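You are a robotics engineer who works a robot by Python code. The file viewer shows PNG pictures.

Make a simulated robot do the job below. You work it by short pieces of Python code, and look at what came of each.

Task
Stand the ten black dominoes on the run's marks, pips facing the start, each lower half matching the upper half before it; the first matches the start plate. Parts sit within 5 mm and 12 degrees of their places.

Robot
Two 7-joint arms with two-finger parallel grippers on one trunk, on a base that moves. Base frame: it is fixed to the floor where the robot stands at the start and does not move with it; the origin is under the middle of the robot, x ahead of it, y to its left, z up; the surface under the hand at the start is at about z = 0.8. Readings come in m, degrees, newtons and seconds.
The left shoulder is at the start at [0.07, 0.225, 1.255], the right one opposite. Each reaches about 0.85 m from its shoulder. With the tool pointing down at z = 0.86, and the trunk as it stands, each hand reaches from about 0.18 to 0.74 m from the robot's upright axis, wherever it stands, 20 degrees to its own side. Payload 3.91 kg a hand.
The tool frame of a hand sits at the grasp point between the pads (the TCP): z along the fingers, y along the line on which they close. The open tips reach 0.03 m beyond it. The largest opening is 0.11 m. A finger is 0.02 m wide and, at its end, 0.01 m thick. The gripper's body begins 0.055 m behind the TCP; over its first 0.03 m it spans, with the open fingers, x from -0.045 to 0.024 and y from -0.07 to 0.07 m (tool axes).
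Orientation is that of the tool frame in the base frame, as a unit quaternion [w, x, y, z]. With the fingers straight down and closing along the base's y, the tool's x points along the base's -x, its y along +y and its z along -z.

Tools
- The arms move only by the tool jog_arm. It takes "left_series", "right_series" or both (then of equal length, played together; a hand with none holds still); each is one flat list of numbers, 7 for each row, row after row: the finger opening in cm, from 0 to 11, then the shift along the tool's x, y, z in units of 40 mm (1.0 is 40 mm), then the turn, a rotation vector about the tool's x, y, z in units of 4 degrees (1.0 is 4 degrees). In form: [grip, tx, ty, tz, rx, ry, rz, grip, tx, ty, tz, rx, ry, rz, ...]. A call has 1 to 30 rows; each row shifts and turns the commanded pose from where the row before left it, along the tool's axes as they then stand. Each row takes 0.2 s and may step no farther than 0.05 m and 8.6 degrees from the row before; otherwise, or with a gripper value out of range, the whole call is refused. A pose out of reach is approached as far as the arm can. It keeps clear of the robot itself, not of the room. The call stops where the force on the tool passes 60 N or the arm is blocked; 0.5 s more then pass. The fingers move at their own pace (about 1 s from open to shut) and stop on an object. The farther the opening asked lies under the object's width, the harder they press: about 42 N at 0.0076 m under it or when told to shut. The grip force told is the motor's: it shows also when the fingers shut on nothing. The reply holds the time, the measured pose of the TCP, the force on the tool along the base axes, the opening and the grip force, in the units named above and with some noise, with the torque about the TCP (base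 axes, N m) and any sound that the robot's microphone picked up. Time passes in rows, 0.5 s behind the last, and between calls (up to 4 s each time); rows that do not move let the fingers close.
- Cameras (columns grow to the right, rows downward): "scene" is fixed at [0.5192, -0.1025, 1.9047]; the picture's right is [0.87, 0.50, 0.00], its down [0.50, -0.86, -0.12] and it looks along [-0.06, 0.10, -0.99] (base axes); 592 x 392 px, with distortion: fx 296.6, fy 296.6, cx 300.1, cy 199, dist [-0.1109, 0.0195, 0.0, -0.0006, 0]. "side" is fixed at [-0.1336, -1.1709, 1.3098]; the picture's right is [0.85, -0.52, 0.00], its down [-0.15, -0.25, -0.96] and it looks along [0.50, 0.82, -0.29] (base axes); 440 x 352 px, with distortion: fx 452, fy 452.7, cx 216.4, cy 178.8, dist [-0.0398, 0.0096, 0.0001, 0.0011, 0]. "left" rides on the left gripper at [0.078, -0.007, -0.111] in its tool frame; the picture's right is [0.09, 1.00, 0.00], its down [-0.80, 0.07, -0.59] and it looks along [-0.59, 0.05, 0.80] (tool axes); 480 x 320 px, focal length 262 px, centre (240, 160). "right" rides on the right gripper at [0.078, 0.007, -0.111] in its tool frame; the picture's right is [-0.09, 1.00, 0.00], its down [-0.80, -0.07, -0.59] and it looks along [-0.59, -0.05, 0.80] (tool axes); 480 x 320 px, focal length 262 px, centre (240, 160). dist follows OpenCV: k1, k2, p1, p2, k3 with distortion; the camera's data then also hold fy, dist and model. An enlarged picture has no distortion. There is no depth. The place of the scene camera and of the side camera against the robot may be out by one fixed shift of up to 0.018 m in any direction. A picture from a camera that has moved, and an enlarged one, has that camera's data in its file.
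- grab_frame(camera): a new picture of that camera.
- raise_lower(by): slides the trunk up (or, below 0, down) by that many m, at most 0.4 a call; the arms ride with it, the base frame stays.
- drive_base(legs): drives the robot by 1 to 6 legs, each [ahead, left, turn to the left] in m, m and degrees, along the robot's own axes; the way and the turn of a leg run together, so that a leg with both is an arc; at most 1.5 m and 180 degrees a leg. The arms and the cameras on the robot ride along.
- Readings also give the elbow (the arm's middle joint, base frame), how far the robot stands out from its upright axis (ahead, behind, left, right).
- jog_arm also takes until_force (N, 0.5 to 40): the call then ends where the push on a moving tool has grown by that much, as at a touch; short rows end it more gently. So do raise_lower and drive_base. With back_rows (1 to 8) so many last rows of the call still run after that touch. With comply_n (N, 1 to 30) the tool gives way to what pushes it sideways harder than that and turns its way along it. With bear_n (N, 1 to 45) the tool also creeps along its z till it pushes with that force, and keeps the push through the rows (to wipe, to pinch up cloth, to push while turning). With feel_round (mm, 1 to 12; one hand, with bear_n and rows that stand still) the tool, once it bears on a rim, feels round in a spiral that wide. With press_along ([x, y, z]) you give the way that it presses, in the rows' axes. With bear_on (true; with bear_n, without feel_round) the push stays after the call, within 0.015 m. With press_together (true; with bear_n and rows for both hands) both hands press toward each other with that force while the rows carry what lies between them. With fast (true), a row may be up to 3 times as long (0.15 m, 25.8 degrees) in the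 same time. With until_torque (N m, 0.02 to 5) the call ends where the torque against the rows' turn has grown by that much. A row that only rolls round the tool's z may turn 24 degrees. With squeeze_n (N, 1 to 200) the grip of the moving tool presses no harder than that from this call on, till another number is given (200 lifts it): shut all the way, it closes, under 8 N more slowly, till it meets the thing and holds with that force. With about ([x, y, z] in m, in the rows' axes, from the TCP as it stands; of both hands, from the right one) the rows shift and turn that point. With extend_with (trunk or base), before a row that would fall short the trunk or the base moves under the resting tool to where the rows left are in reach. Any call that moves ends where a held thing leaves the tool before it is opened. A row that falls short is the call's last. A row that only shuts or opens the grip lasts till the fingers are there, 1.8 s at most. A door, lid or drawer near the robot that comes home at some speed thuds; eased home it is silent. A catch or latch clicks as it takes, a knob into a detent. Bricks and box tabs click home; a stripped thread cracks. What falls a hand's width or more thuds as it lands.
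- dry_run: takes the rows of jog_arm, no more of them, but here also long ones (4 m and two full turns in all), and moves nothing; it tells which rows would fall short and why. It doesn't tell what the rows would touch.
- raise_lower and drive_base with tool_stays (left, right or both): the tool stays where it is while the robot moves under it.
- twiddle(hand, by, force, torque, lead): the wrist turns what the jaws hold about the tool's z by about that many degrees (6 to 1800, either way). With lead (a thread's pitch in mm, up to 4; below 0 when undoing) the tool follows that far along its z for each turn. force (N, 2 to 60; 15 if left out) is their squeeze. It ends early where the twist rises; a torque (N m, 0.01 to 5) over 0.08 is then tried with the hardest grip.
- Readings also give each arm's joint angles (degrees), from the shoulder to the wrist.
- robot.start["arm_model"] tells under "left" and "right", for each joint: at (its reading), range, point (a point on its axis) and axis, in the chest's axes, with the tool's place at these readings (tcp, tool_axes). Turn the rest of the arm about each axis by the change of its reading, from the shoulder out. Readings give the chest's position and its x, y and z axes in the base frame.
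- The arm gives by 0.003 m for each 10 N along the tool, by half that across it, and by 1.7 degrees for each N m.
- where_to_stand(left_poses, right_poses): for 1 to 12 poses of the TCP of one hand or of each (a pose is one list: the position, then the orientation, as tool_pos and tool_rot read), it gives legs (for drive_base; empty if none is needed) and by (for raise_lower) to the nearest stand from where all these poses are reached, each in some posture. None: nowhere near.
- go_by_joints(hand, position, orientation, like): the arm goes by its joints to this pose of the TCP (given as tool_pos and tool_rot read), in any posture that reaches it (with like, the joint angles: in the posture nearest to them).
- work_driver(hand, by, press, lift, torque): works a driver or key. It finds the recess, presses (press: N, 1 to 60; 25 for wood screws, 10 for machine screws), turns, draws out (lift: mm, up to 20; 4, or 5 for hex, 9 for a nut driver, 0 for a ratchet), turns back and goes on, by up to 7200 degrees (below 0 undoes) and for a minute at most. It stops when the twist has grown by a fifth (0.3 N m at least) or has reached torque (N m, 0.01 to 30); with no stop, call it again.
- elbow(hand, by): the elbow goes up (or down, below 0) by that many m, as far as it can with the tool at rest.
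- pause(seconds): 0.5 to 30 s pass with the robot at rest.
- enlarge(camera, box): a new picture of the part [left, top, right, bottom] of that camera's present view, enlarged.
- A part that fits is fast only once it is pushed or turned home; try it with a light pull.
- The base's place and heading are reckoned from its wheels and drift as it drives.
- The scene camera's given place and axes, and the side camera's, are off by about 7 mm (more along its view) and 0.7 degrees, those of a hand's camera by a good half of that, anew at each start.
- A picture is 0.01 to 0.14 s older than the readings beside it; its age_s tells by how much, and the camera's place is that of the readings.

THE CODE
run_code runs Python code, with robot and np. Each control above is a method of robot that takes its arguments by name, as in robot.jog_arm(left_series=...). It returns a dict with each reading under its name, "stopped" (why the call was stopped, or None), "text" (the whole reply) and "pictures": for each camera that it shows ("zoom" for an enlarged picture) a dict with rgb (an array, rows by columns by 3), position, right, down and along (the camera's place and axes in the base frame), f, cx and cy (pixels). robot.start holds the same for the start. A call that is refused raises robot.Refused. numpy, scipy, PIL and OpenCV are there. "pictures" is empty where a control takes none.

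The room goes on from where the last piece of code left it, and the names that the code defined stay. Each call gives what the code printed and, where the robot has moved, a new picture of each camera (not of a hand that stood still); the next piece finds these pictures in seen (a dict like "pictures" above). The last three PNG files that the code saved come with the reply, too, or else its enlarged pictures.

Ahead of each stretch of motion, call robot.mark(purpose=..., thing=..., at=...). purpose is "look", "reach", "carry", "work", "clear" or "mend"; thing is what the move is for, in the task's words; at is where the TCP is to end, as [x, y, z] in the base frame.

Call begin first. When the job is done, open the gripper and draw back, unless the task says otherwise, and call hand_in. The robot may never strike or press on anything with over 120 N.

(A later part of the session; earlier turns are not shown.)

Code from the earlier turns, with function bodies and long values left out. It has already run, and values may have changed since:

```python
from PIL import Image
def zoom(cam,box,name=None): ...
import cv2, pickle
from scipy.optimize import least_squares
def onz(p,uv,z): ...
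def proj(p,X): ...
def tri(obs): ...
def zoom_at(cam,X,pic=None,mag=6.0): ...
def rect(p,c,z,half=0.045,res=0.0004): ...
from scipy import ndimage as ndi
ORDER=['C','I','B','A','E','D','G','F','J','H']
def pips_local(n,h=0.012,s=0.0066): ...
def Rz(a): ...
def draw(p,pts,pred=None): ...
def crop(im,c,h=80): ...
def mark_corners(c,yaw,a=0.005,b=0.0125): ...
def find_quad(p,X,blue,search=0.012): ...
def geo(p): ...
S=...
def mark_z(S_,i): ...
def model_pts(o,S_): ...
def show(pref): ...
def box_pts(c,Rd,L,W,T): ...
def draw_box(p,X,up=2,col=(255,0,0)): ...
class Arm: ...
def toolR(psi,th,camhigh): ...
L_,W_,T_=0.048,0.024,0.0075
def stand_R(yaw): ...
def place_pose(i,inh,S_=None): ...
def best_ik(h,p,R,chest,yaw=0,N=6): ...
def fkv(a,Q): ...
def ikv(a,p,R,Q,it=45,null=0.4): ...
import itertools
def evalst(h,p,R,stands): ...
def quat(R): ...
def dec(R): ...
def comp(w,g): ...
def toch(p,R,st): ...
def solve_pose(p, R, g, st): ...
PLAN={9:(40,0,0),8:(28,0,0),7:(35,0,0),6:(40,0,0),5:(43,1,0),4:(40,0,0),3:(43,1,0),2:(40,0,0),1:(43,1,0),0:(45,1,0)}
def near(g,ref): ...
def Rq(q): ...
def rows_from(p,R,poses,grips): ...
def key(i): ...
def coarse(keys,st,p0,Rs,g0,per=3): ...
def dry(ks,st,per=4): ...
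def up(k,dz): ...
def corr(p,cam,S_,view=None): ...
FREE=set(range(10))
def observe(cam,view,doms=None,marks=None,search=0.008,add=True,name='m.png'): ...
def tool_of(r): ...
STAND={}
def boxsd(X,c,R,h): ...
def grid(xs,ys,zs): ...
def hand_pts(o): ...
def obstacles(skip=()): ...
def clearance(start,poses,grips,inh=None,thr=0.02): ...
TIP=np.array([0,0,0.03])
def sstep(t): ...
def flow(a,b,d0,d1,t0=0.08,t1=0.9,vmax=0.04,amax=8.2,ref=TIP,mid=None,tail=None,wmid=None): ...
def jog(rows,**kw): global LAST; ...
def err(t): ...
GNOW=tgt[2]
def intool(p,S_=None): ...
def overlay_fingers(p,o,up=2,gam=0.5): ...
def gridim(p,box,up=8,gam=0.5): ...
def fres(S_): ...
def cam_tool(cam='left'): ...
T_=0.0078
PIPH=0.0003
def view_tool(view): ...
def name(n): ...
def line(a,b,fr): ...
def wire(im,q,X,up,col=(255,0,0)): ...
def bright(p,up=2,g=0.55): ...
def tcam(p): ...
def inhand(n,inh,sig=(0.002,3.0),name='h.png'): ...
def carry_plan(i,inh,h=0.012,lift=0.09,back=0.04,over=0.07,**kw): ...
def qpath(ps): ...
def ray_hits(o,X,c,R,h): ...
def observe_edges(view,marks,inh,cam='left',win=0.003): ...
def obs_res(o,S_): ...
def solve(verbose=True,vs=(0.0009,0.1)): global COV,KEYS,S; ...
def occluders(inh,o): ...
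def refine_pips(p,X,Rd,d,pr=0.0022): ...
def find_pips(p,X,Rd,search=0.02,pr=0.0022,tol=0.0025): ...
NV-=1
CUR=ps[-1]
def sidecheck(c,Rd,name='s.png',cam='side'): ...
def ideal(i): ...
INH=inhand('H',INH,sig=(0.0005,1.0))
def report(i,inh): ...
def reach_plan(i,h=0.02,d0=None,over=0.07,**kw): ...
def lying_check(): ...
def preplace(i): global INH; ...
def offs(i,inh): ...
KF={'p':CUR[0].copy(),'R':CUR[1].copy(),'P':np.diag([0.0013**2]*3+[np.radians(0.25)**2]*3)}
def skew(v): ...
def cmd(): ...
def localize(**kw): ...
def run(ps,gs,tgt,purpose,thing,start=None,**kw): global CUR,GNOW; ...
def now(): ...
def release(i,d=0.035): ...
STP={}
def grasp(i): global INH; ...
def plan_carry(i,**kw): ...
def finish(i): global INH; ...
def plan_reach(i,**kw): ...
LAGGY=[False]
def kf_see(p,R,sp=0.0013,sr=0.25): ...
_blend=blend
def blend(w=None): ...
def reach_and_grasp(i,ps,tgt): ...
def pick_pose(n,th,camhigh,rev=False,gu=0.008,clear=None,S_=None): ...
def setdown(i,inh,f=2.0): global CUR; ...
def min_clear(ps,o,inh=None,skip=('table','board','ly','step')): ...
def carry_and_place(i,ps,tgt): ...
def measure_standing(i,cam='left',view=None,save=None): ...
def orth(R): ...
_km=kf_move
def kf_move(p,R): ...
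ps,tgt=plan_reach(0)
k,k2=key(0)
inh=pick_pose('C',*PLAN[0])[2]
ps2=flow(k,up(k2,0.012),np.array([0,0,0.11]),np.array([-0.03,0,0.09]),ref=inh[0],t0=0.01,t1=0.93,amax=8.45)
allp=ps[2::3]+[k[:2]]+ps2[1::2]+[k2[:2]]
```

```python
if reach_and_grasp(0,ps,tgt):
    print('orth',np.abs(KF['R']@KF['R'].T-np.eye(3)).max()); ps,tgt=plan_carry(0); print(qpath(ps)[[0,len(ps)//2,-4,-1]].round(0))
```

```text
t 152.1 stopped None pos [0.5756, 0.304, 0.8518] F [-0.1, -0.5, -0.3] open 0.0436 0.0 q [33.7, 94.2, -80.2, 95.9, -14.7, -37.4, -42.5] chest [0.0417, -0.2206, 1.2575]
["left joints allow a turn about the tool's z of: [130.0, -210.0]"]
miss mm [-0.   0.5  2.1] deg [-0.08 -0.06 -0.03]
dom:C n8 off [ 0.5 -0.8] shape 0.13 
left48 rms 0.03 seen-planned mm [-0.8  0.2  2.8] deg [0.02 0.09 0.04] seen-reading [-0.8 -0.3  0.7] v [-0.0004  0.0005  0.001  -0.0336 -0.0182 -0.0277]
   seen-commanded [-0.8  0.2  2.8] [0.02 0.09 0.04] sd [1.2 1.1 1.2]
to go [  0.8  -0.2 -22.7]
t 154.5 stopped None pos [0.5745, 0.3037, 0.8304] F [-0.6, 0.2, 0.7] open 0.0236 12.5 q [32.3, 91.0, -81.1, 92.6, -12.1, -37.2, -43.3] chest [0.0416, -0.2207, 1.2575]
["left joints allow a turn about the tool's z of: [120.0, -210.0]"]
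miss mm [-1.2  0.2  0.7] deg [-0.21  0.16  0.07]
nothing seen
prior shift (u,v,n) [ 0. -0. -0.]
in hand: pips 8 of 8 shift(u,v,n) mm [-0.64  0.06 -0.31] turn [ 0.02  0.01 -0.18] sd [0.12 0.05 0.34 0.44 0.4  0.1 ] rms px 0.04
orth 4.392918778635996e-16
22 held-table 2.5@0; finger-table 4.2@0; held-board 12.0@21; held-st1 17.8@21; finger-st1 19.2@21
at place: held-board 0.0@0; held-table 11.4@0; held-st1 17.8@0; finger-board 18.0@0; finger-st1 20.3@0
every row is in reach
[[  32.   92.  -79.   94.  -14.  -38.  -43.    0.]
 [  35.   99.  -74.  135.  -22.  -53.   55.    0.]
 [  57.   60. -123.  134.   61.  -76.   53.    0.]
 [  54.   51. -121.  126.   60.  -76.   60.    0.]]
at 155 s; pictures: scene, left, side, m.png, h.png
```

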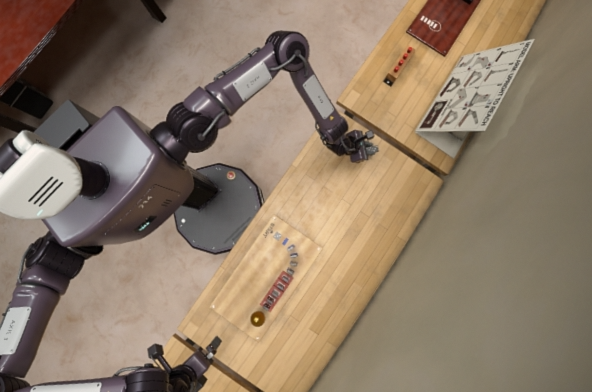

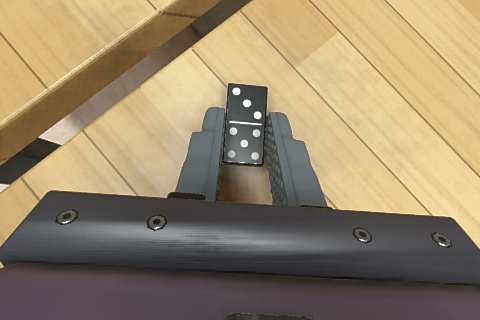

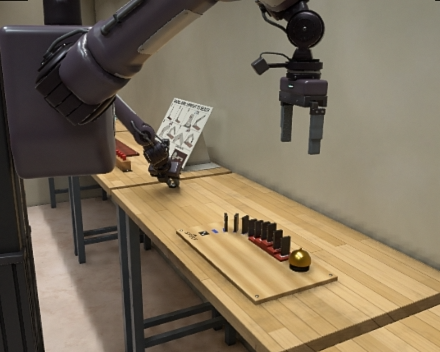

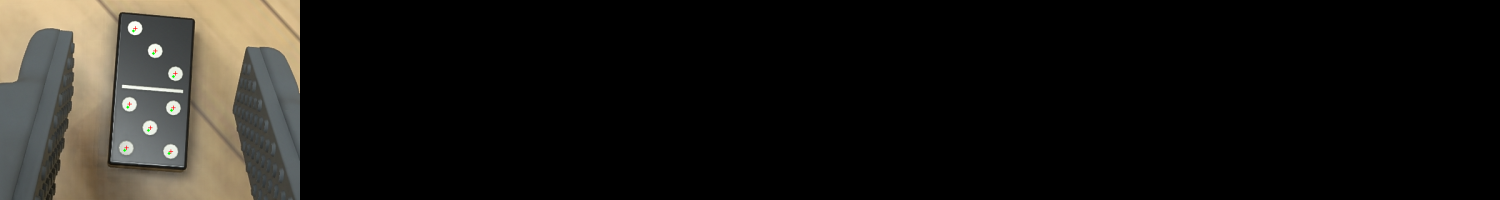

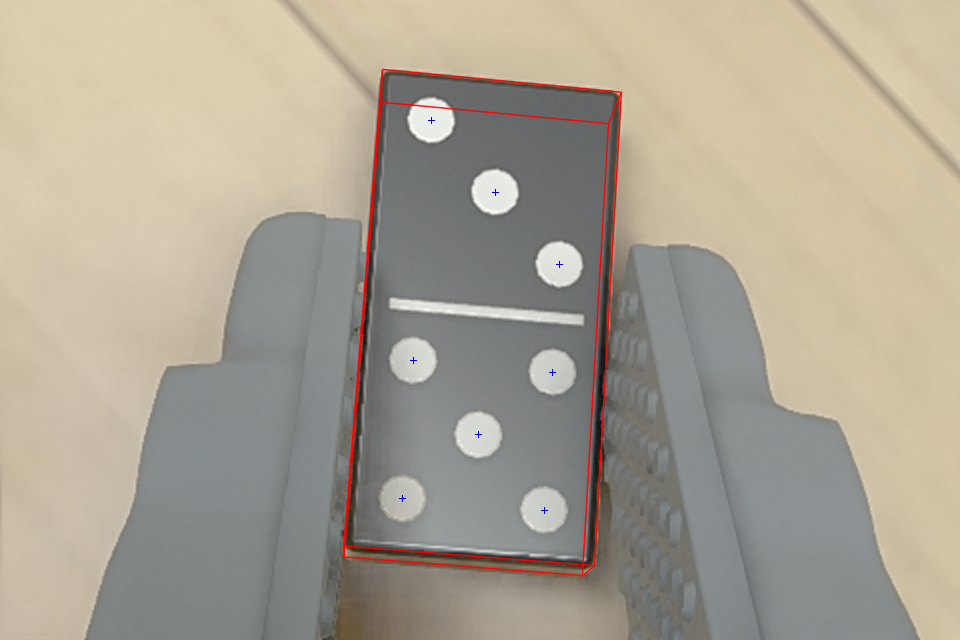

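```python
ps,tgt=plan_carry(0,vmax=0.028,over=0.10,t1=0.88)
print(np.c_[np.array([p+R@INH[0] for p,R in ps]).round(3),qpath(ps).round(0)][-10:])
if len(ps)<=30:
    r=run(ps,[0]*len(ps),tgt,'carry',name('C'))
    if r is not None:
        LAGGY[0]=True; preplace(0); print('commanded - place',((KF['p']-place_pose(0,INH)[0])*1000).round(1))
```

```text
24 held-table 2.4@0; finger-table 4.1@0; held-board 12.0@23; held-st1 17.8@23; finger-st1 19.2@23
at place: held-board 0.0@0; held-table 11.4@0; held-st1 17.8@0; finger-board 18.0@0; finger-st1 20.3@0
every row is in reach
[[   0.512    0.022    0.907   33.      97.     -74.     139.     -16.     -56.      73.       0.   ]
 [   0.506   -0.003    0.907   32.      94.     -74.     140.     -14.     -59.      78.       0.   ]
 [   0.5     -0.029    0.905   31.      90.     -75.     141.      -9.     -63.      82.       0.   ]
 [   0.494   -0.055    0.903   28.      85.     -76.     141.       3.     -66.      79.       0.   ]
 [   0.489   -0.082    0.899   30.      78.     -86.     140.      28.     -69.      64.       0.   ]
 [   0.484   -0.108    0.892   38.      67.    -101.     137.      57.     -71.      46.       0.   ]
 [   0.481   -0.133    0.882   47.      56.    -114.     132.      77.     -74.      38.       0.   ]
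 [   0.48    -0.151    0.866   52.      49.    -121.     128.      79.     -77.      41.       0.   ]
 [   0.482   -0.157    0.854   49.      50.    -117.     126.      73.     -76.      46.       0.   ]
 [   0.484   -0.158    0.848   46.      50.    -114.     125.      69.     -75.      47.       0.   ]]
t 160.5 stopped None pos [0.4551, -0.1557, 0.8683] F [-0.5, 0.8, 0.2] open 0.0235 12.6 q [57.7, 49.1, -127.2, 125.9, 65.3, -76.5, 59.2] chest [0.041, -0.2206, 1.2603]
["left joints allow a turn about the tool's z of: [360.0, -190.0]"]
miss mm [-3.   0.2 -1.9] deg [ 0.05  0.19 -0.34]
in hand: pips 8 of 8 shift(u,v,n) mm [ 0.09 -0.   -0.11] turn [0.02 0.26 0.02] sd [0.14 0.05 0.37 0.44 0.57 0.1 ] rms px 0.03
edges mark 0  e0:12 -0.2 e1:7 0.4 e2:12 0.1 e3:7 -0.4
left50 rms 0.31 seen-planned mm [-3.8  0.2 -1.4] deg [-0.11  0.16 -0.49] seen-reading [-0.8 -0.   0.5] v [-0.0003  0.0001  0.0002  0.0855 -0.0022  0.0032]
   seen-commanded [-3.8  0.2 -1.4] [-0.11  0.16 -0.49] sd [1. 1. 1.]
domino - place (up, side, toward start) mm [10.64 -0.35  3.78] deg [-0.47  0.42  0.14]
commanded - place [-0.8  0.  11.9]
at 160 s; pictures: scene, left, side, h.png, e.png, s.png
```

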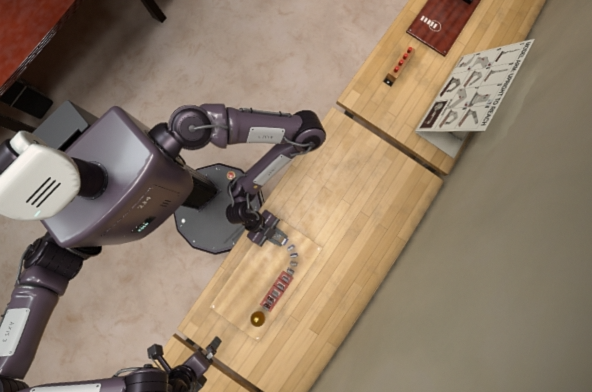

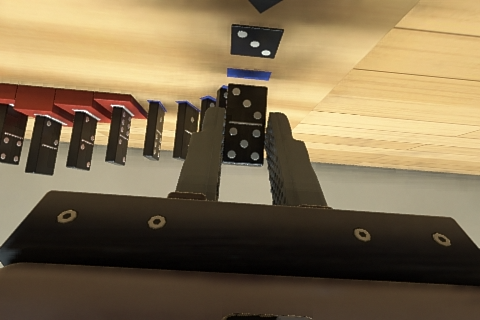

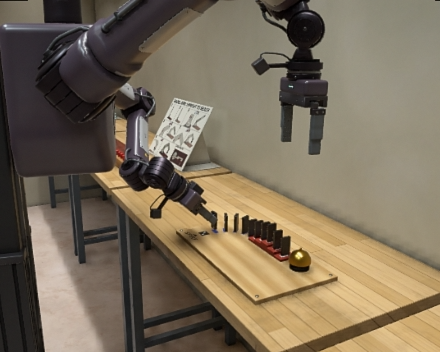

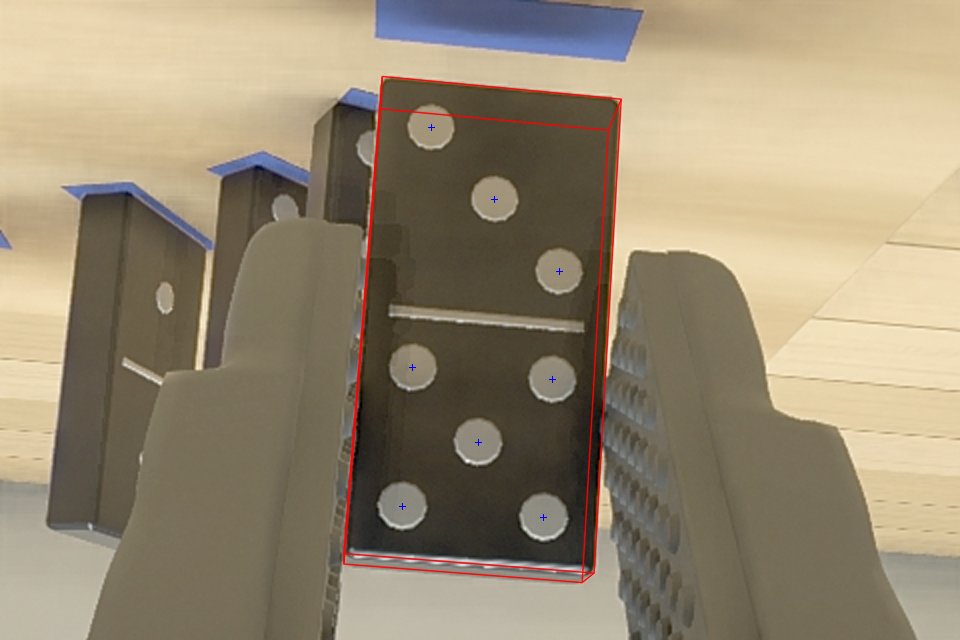

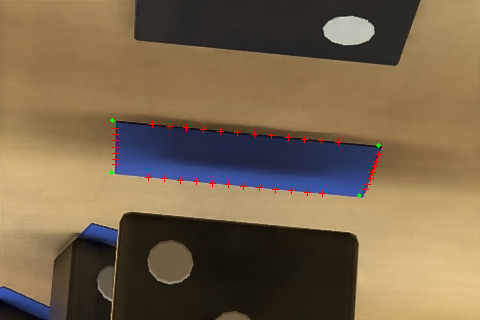

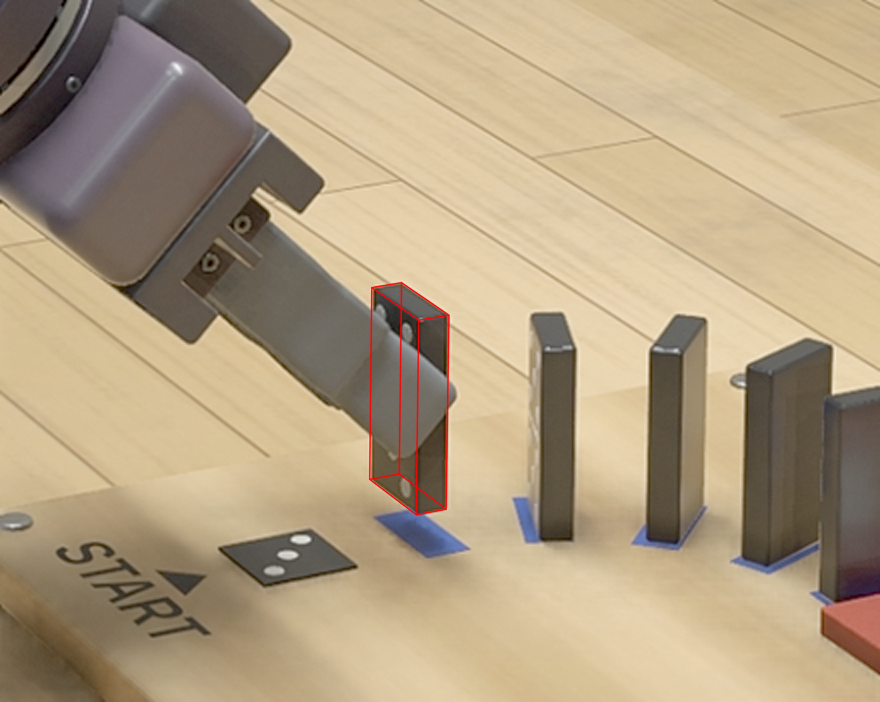

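```python
def blend(w=None): return _blend(0.4)
r=setdown(0,INH)
INH=inhand('C',INH,sig=(0.0005,1.5)); localize(edges=[0],inh=INH); report(0,INH); sidecheck(*ideal(0))
# plan letting go and drawing clear in one flowing move
t=Rz(S['m_0'][2])[:,0]; c=(KF['p'].copy(),KF['R'].copy()); v=(-t*0.62+np.array([0,0,0.78]))
STAND[0]='C'
a=(c[0]+v*0.02,c[1],GNOW); w,g=dec(c[1]); end=(np.array([0.46,-0.03,1.0]),comp(w*0.35,g),GNOW)
ps=[c,c,(c[0]+v*0.005,c[1]),(a[0],c[1])]+flow(a,end,v*0.07,np.array([0,-0.05,-0.01]),t0=0.15,t1=1.0,vmax=0.035)[1:]
print(len(ps),clearance(c,ps,[4.4]*len(ps),thr=0.04)); print(qpath(ps).round(0))
print(robot.dry_run(left_series=rows_from(*c,ps,[4.4]*len(ps)))['text'])
```

```text
t 162.7 stopped stopped in row 9 (left hand): the force on the tool changed by as much as was asked; the commanded pose now lies on the row's line, as far along as the tool got pos [0.4579, -0.1552, 0.8598] F [0.2, 0.2, 0.8] open 0.0235 12.8 q [56.2, 48.1, -126.5, 123.6, 65.3, -76.1, 59.7] chest [0.041, -0.2206, 1.2603]
["left joints allow a turn about the tool's z of: [360.0, -190.0]", "stopped in row 9 (left hand): the force on the tool changed by as much as was asked; the commanded pose now lies on the row's line, as far along as the tool got"]
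miss mm [-0.   0.7  1.8] deg [ 0.17 -0.06  0.24]
in hand: pips 8 of 8 shift(u,v,n) mm [-0.    0.01 -0.04] turn [ 0.05 -0.1   0.01] sd [0.12 0.05 0.33 0.44 0.53 0.1 ] rms px 0.04
edges mark 0  e1:7 0.8 e2:12 -0.6 e3:3 -0.6
left51 rms 0.12 seen-planned mm [-1.  -0.2  0.5] deg [ 0.12 -0.08  0.05] seen-reading [-1.  -0.9 -1.3] v [-0.0007  0.0005 -0.0001 -0.0152 -0.0287  0.0053]
   seen-commanded [-2.2 -0.2  0.5] [ 0.07 -0.02 -0.14] sd [0.8 0.8 1.1]
domino - place (up, side, toward start) mm [ 0.49 -0.25  0.95] deg [ 0.09 -0.18 -0.11]
12 finger-st0 9.9@0; finger-board 18.3@0; finger-st1 20.1@0; finger-table 29.6@0
[[  51.   50. -120.  123.   62.  -75.   59.    0.]
 [  49.   50. -118.  123.   63.  -74.   56.    0.]
 [  51.   49. -120.  123.   68.  -75.   53.    0.]
 [  64.   44. -135.  126.   75.  -80.   57.    0.]
 [  80.   47. -145.  134.   44.  -84.   90.    0.]
 [  72.   61. -132.  141.   35.  -81.   83.    0.]
 [  15.   62.  -74.  144.   65.  -82.   28.    0.]
 [   2.   54.  -50.  144.   76.  -96.    1.    0.]
 [  -5.   46.  -28.  142.   69. -110.   -9.    0.]
 [ -12.   28.   -8.  142.   45. -115.  -10.    0.]
 [ -13.   11.    5.  142.   21. -115.   -7.    0.]
 [ -12.   -0.   12.  142.    5. -115.   -4.    0.]]
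left hand would fall short: row 8, 9, 10, 11, 12 (row 8: joint 4, 5 at its end (1 is at the shoulder); short by 0.021 m and 5.0 degrees; another posture of the arm reaches the last pose; with extend_with the robot looks for a place from which the rows are in reach)
at 163 s; pictures: scene, left, side, h.png, e.png, s.png
```

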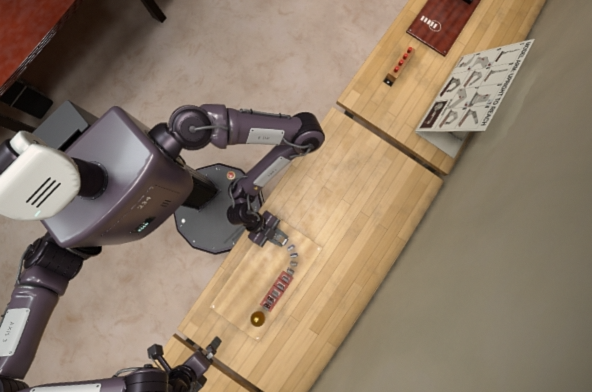

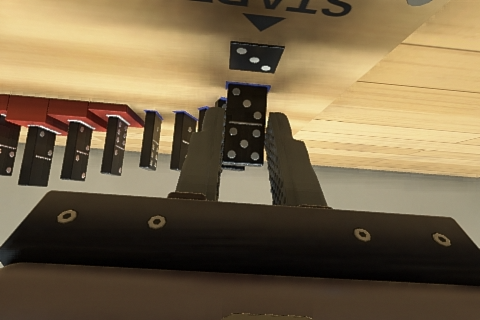

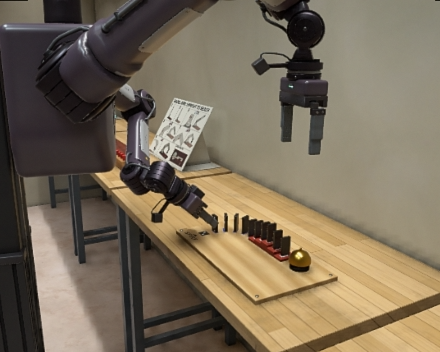

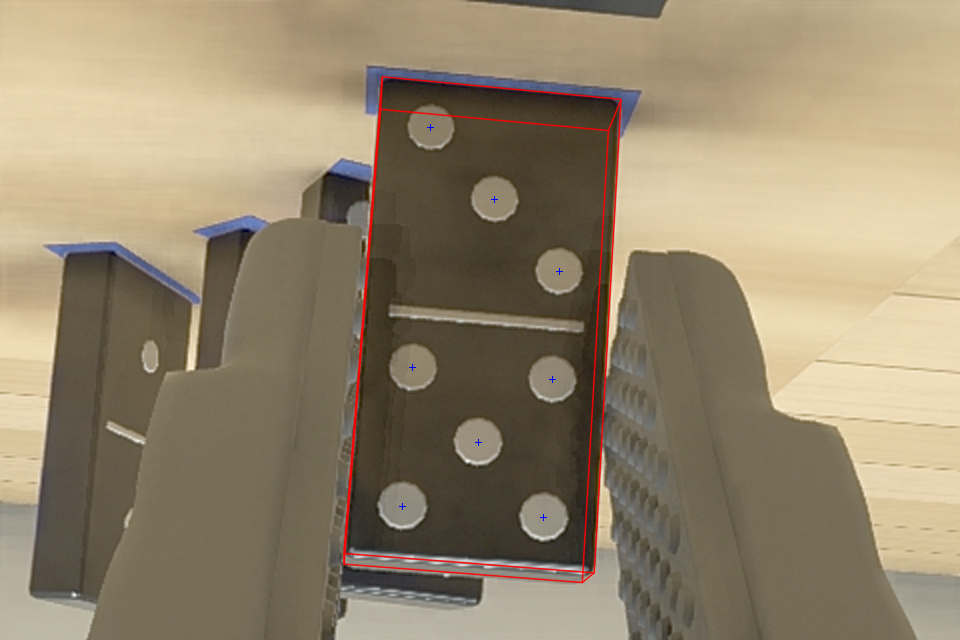

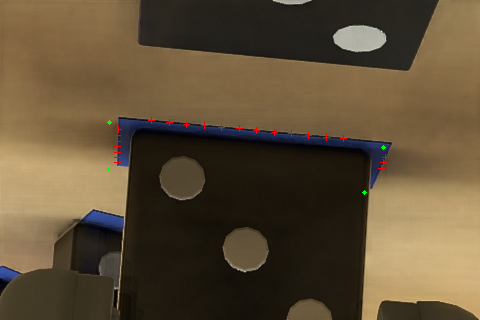

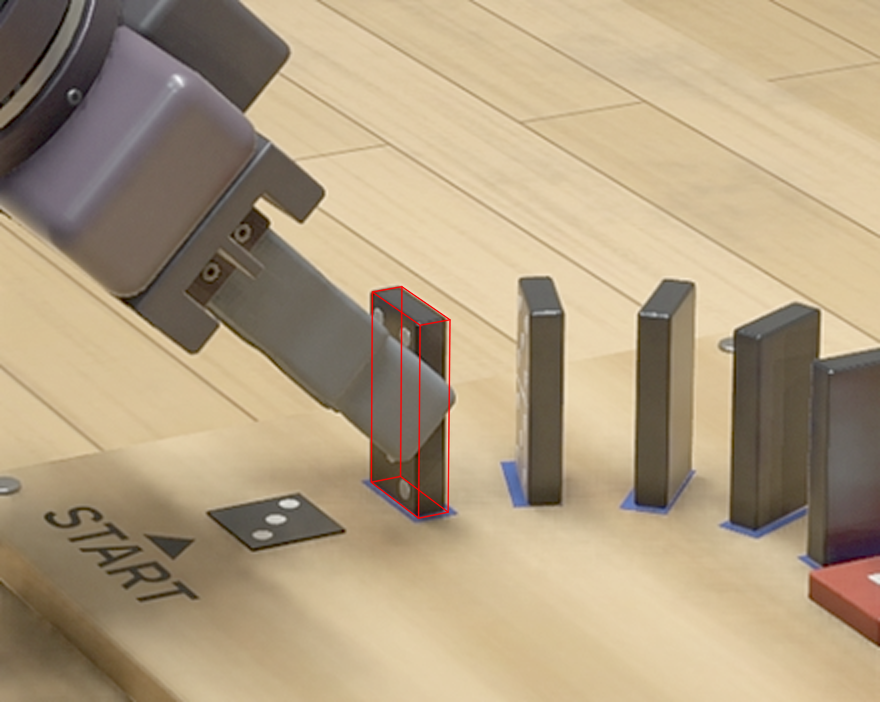

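```python
v=(-t*0.55+np.array([0,0,0.835])); best=None
for e,wf,dg in [((0.55,0.0,0.97),0.0,-15),((0.56,0.0,0.96),0.0,-30),((0.58,0.03,0.96),0.1,-20)]:
    a=(c[0]+v*0.022,c[1],GNOW); end=(np.array(e),comp(w*wf,g+dg),GNOW+dg)
    ps=[c,c,(c[0]+v*0.005,c[1]),(c[0]+v*0.014,c[1])]+flow(a,end,np.array([-0.015,0.005,0.06]),np.array([-0.03,-0.06,0.0]),t0=0.0,t1=0.85,vmax=0.03)
    txt=robot.dry_run(left_series=rows_from(*c,ps,[4.4]*len(ps)))['text']; qq=qpath(ps)
    print(e,len(ps),clearance(c,ps,[4.4]*len(ps),thr=0.04)); print('   later rows:',clearance(ps[4],ps[5:],[4.4]*len(ps),thr=0.04)); print('  ',txt[:120],'max step',np.abs(np.diff(qq[:,:7],axis=0)).max().round(0),'J4 max',qq[:,3].max().round(0))
    if best is None and txt.startswith('every'): best=(ps,end,qq)
print(best[2].round(0))
```

```text
(0.55, 0.0, 0.97) 15 finger-st0 9.9@2; finger-board 18.3@0; finger-st1 20.1@0; finger-table 29.6@0
   later rows: finger-st0 19.4@0; finger-st1 37.6@0
   left hand would fall short: row 9, 10, 11, 12, 13 (row 9: the arm would meet the robot's body; short by 0.023 m and 8.0  max step 54.0 J4 max 137.0
(0.56, 0.0, 0.96) 16 finger-st0 9.9@2; finger-board 18.3@0; finger-st1 20.1@0; finger-table 29.6@0
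   later rows: finger-st0 18.7@0; finger-st1 37.0@0
   left hand would fall short: row 9, 10, 11, 12, 13 (row 9: the arm would meet the robot's body; short by 0.01 m and 4.0 d max step 55.0 J4 max 136.0
(0.58, 0.03, 0.96) 15 finger-st0 9.9@2; finger-board 18.3@0; finger-st1 20.1@0; finger-table 29.6@0
   later rows: finger-st0 18.7@0; finger-st1 36.9@0
   left hand would fall short: row 9, 10, 11, 12, 13 (row 9: the arm would meet the robot's body; short by 0.025 m and 6.0  max step 58.0 J4 max 137.0
Traceback (most recent call last):
  File "code70", line 9, in <module>
    print(best[2].round(0))
          ~~~~^^^
TypeError: 'NoneType' object is not subscriptable
at 163 s; pictures: scene, side
```

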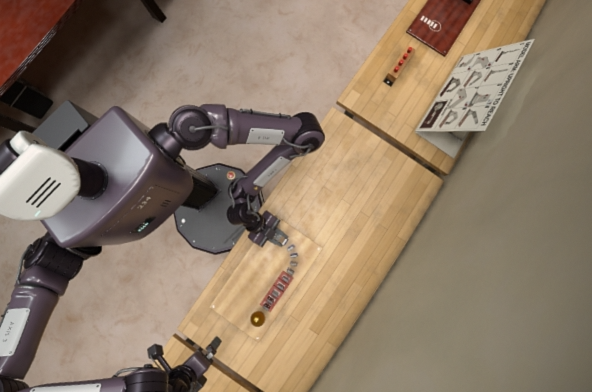

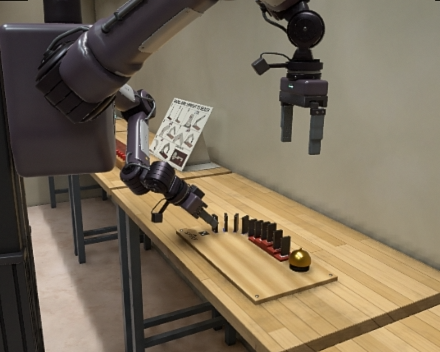

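```python
cands=[]
for e,tilt,head in [((0.50,0.02,0.94),45,-30),((0.52,0.04,0.94),45,-15),((0.52,0.03,0.95),35,-35),((0.53,0.05,0.93),45,-4),((0.50,0.0,0.94),45,-50)]:
    Re=toolR(head,tilt,0); a=(c[0]+v*0.022,c[1],GNOW); end=(np.array(e),Re,near(dec(Re)[1],GNOW))
    ps=[c,c,(c[0]+v*0.005,c[1]),(c[0]+v*0.014,c[1])]+flow(a,end,np.array([-0.012,0.01,0.045]),np.array([-0.02,-0.07,-0.01]),t0=0.0,t1=0.8,vmax=0.028)
    txt=robot.dry_run(left_series=rows_from(*c,ps,[4.4]*len(ps)))['text']; qq=qpath(ps)
    print(e,tilt,head,len(ps),'later rows:',clearance(ps[4],ps[5:],[4.4]*len(ps),thr=0.04)); print('  ',txt[:120],'max step',np.abs(np.diff(qq[:,:7],axis=0)).max().round(0),'J4 max',qq[:,3].max().round(0))
    if txt.startswith('every'): cands.append((np.abs(np.diff(qq[:,:7],axis=0)).max(),ps,end,qq))
if cands:
    best=min(cands,key=lambda x:x[0]); print(best[2][0]); print(np.c_[np.array([p+R@TIP for p,R in best[1]]).round(3),best[3].round(0)])
```

```text
(0.5, 0.02, 0.94) 45 -30 14 later rows: finger-st0 18.1@0; finger-st1 37.6@0
   every row is in reach max step 37.0 J4 max 140.0
(0.52, 0.04, 0.94) 45 -15 15 later rows: finger-st0 16.8@0; finger-st1 36.3@0
   every row is in reach max step 26.0 J4 max 139.0
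(0.52, 0.03, 0.95) 35 -35 15 later rows: finger-st0 17.2@0; finger-st1 36.7@0
   every row is in reach max step 59.0 J4 max 139.0
(0.53, 0.05, 0.93) 45 -4 15 later rows: finger-st0 16.3@0; finger-st1 35.8@0
   every row is in reach max step 24.0 J4 max 138.0
(0.5, 0.0, 0.94) 45 -50 15 later rows: finger-st0 18.4@0; finger-st1 37.9@0
   every row is in reach max step 36.0 J4 max 139.0
[0.53 0.05 0.93]
[[   0.479   -0.157    0.837   51.      50.    -120.     123.      62.     -75.      59.       0.   ]
 [   0.479   -0.157    0.837   49.      50.    -118.     123.      63.     -74.      56.       0.   ]
 [   0.477   -0.157    0.841   50.      49.    -120.     123.      68.     -75.      53.       0.   ]
 [   0.472   -0.157    0.849   56.      47.    -127.     125.      74.     -77.      52.       0.   ]
 [   0.466   -0.153    0.865   69.      45.    -140.     129.      69.     -81.      64.       0.   ]
 [   0.47    -0.137    0.878   69.      52.    -137.     132.      63.     -78.      64.       0.   ]
 [   0.48    -0.114    0.887   53.      65.    -117.     135.      52.     -72.      60.       0.   ]
 [   0.491   -0.09     0.893   39.      76.     -96.     137.      29.     -67.      74.       0.   ]
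 [   0.502   -0.066    0.897   34.      83.     -86.     138.      13.     -62.      87.       0.   ]
 [   0.514   -0.042    0.9     33.      88.     -81.     137.       5.     -57.      94.       0.   ]
 [   0.525   -0.018    0.902   33.      92.     -79.     136.       1.     -51.      98.       0.   ]
 [   0.536    0.007    0.904   33.      96.     -78.     134.      -1.     -46.     100.       0.   ]
 [   0.545    0.03     0.906   32.      99.     -77.     132.      -2.     -41.     101.       0.   ]
 [   0.549    0.042    0.908   32.     101.     -76.     131.      -2.     -38.     101.       0.   ]
 [   0.551    0.049    0.909   31.     102.     -76.     131.      -2.     -37.     102.       0.   ]]
at 163 s; pictures: scene, side
```

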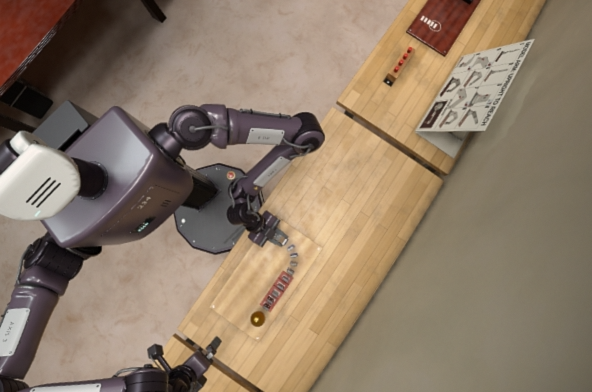

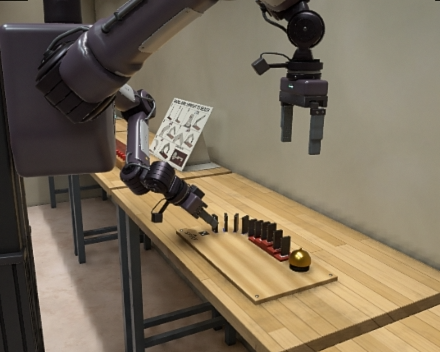

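```python
done=False
for e,tilt,head,d0,d1 in [((0.52,0.04,0.95),45,-25,(-0.012,0.012,0.055),(-0.05,-0.06,0.0)),((0.52,0.04,0.945),45,-20,(-0.012,0.012,0.05),(-0.035,-0.06,0.0))]:
    Re=toolR(head,tilt,0); a=(c[0]+v*0.022,c[1],GNOW); end=(np.array(e),Re,near(dec(Re)[1],GNOW))
    ps=[c,c,(c[0]+v*0.005,c[1]),(c[0]+v*0.014,c[1])]+flow(a,end,np.array(d0),np.array(d1),t0=0.25,t1=1.0,vmax=0.024)
    txt=robot.dry_run(left_series=rows_from(*c,ps,[4.4]*len(ps)))['text']; qq=qpath(ps)
    print(len(ps),'later rows:',clearance(ps[4],ps[5:],[4.4]*len(ps),thr=0.04),'|',txt[:120],'max step',np.abs(np.diff(qq[:,:7],axis=0)).max().round(0))
    if txt.startswith('every'):
        gs=[4.4]*8+list(np.linspace(4.4,8,len(ps)-8))
        FREE.discard(0); r=run(ps,gs,end,'clear',name('C')); done=True; break
if done:
    Image.fromarray(bright(zoom('side',[190,195,320,290]),2,0.7)).save('s.png')
    Image.fromarray(bright(zoom('scene',[235,215,335,330]),2,0.8)).save('m.png')
```

```text
16 later rows: finger-st0 18.7@0; finger-st1 37.9@0 | every row is in reach max step 26.0
t 167.5 stopped None pos [0.5192, 0.0395, 0.949] F [-0.7, -0.9, -0.2] open 0.0797 0.0 q [76.4, 111.2, -111.4, 131.1, -12.9, -15.1, 80.1] chest [0.041, -0.2205, 1.2603]
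["left joints allow a turn about the tool's z of: [250.0, -90.0]"]
miss mm [-0.8 -0.5 -1. ] deg [-0.08  0.19 -0.07]
at 167 s; pictures: scene, left, side, s.png, m.png
```

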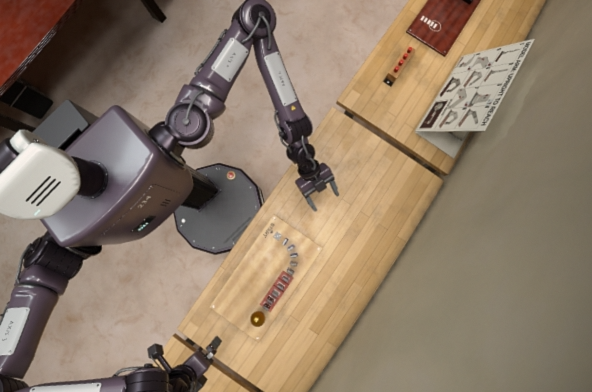

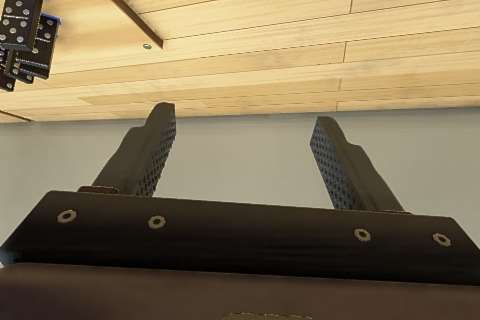

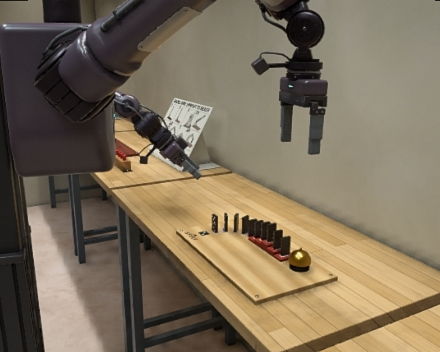

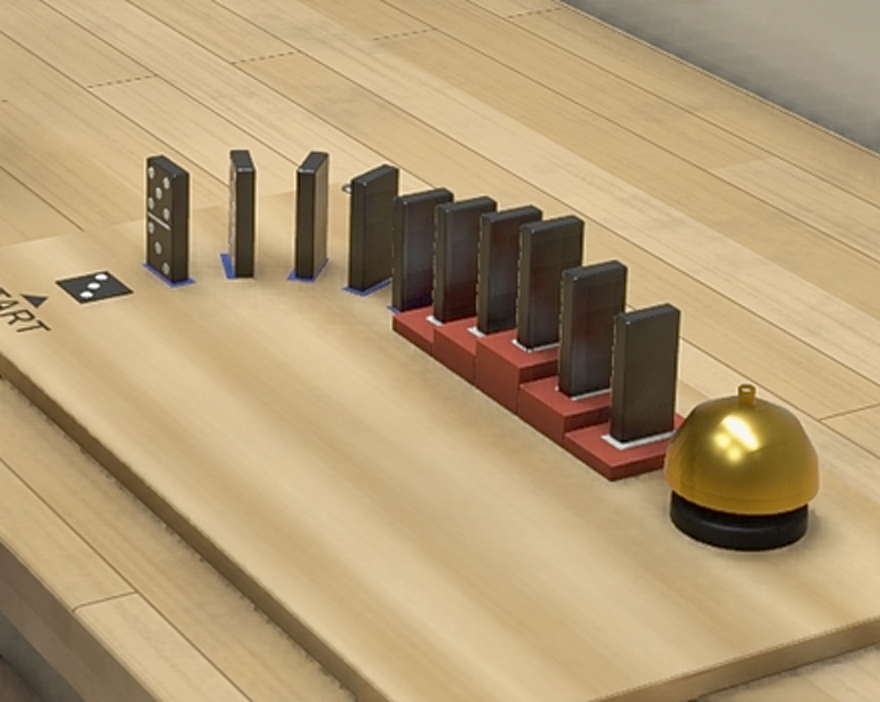

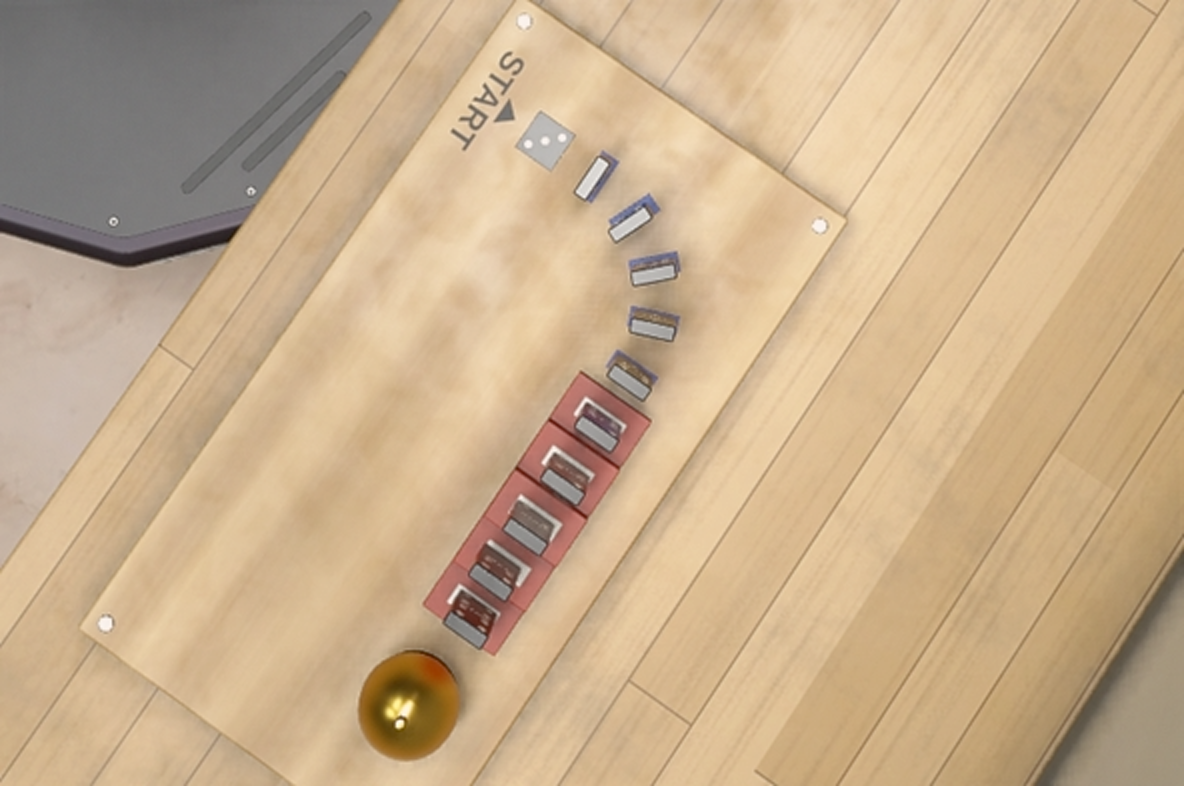

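```python
base=corr(robot.grab_frame(camera='scene')['pictures']['scene'],'scene',S); tiles=[]
for i in range(10):
    c0,Rd=ideal(i); top=c0+[0,0,L_/2]; q=corr(zoom_at('scene',top,base),'scene',S); G=q['rgb'].astype(float).mean(2)
    def samp(x,pts):
        X=top+Rd[:,1]*x[0]+Rd[:,2]*x[1]+(np.c_[np.zeros(len(pts)),pts]@Rd.T)@Rz(x[2]).T; uv=proj(q,X); return ndi.map_coordinates(G,[uv[:,1],uv[:,0]],order=1)
    def ring(a,b): return np.array([(u,s*b) for u in np.linspace(-.010,.010,14) for s in(1,-1)]+[(s*a,w_) for w_ in np.linspace(-.0025,.0025,6) for s in(1,-1)])
    inn,rim=ring(.0106,.0025),ring(.0118,.0037)
    sc_=[(np.mean(samp(x,inn)-samp(x,rim)),x) for x in itertools.product(np.arange(-.006,.0061,.0005),np.arange(-.006,.0061,.0005),(-6,-3,0,3,6))]
    x0=np.array(max(sc_,key=lambda t:t[0])[1])
    sc_=[(np.mean(samp(x0+d,inn)-samp(x0+d,rim)),x0+d) for d in itertools.product(np.arange(-.0005,.00051,.0001),np.arange(-.0005,.00051,.0001),np.arange(-2,2.1,.5))]
    x=max(sc_,key=lambda t:t[0])[1]
    print(i+1,name(ORDER[i]),'side %.1f, toward start %.1f, total %.1f mm, turn %.1f deg'%(x[0]*1e3,x[1]*1e3,np.hypot(x[0],x[1])*1e3,x[2]))
    im=rect(q,top,top[2],0.022,0.0002); P=top+np.array([(0,a*W_/2,b*T_/2) for a,b in[(1,1),(1,-1),(-1,-1),(-1,1)]])@Rd.T
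    cv2.polylines(im,[np.round(np.c_[(P[:,0]-top[0]+.022)/.0002,(top[1]-P[:,1]+.022)/.0002]).astype(np.int32)],True,(0,255,0),1); tiles.append(im[:220,:220])
Image.fromarray(np.vstack([np.hstack(tiles[:5]),np.hstack(tiles[5:])])).save('m.png')
Image.fromarray(bright(zoom('right',[310,0,480,80]),2,0.7)).save('s.png')
```

```text
1 the 3-5 domino side 0.2, toward start 0.5, total 0.5 mm, turn 0.5 deg
2 the 5-5 domino side -2.2, toward start -1.5, total 2.7 mm, turn 0.0 deg
3 the 5-1 domino side 0.0, toward start -1.1, total 1.1 mm, turn 0.0 deg
4 the 1-1 domino side 0.3, toward start 0.3, total 0.4 mm, turn 0.5 deg
5 the 1-6 domino side -0.3, toward start 0.5, total 0.6 mm, turn 0.0 deg
6 the 6-2 domino side 0.2, toward start 0.0, total 0.2 mm, turn 0.0 deg
7 the 2-2 domino side 0.8, toward start -0.6, total 1.0 mm, turn 0.0 deg
8 the 2-0 domino side -1.3, toward start -0.8, total 1.5 mm, turn 0.0 deg
9 the 0-4 domino side -2.7, toward start -0.6, total 2.8 mm, turn 0.0 deg
10 the 4-4 domino side 0.6, toward start 0.6, total 0.8 mm, turn 0.0 deg
at 167 s; pictures: m.png, s.png
```

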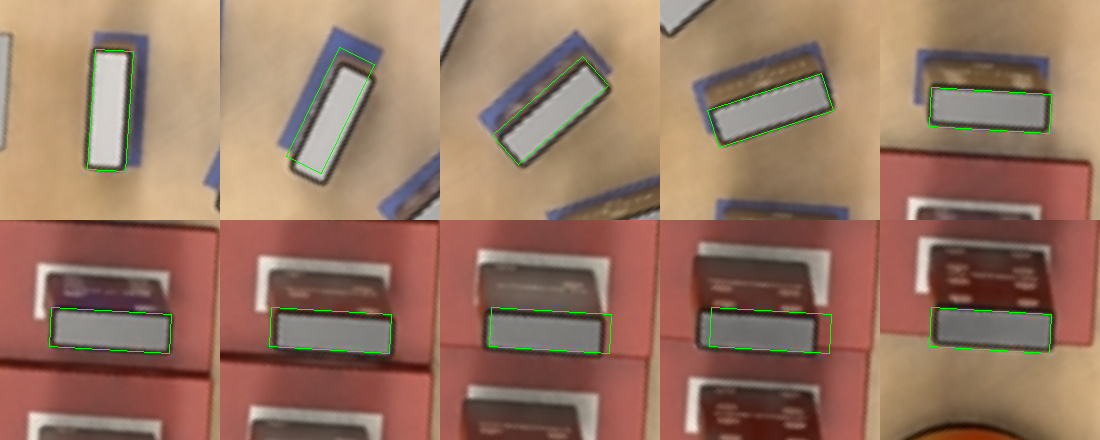

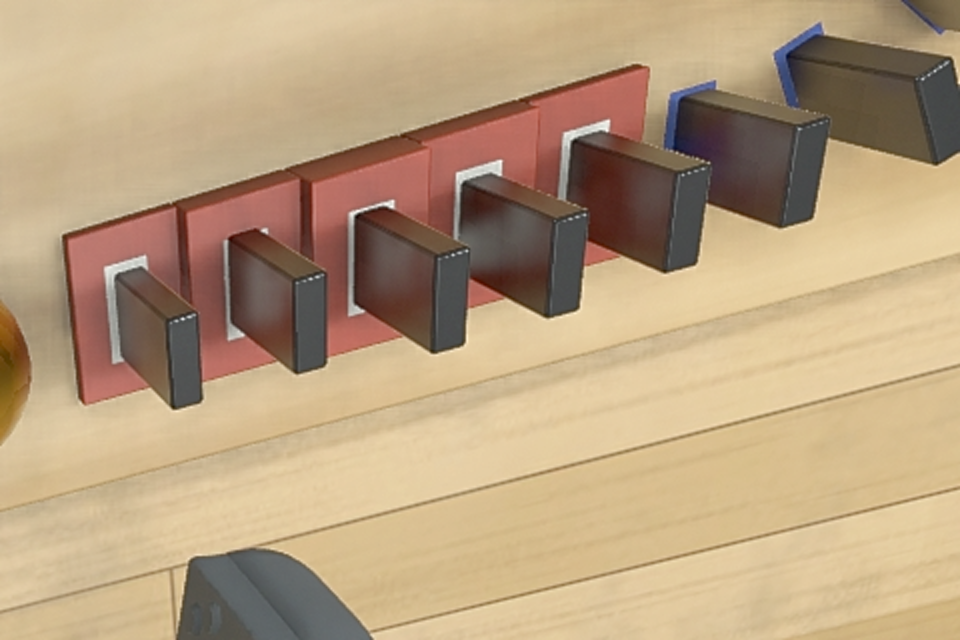

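Request:
hand_in()

```text
Handed in.
```

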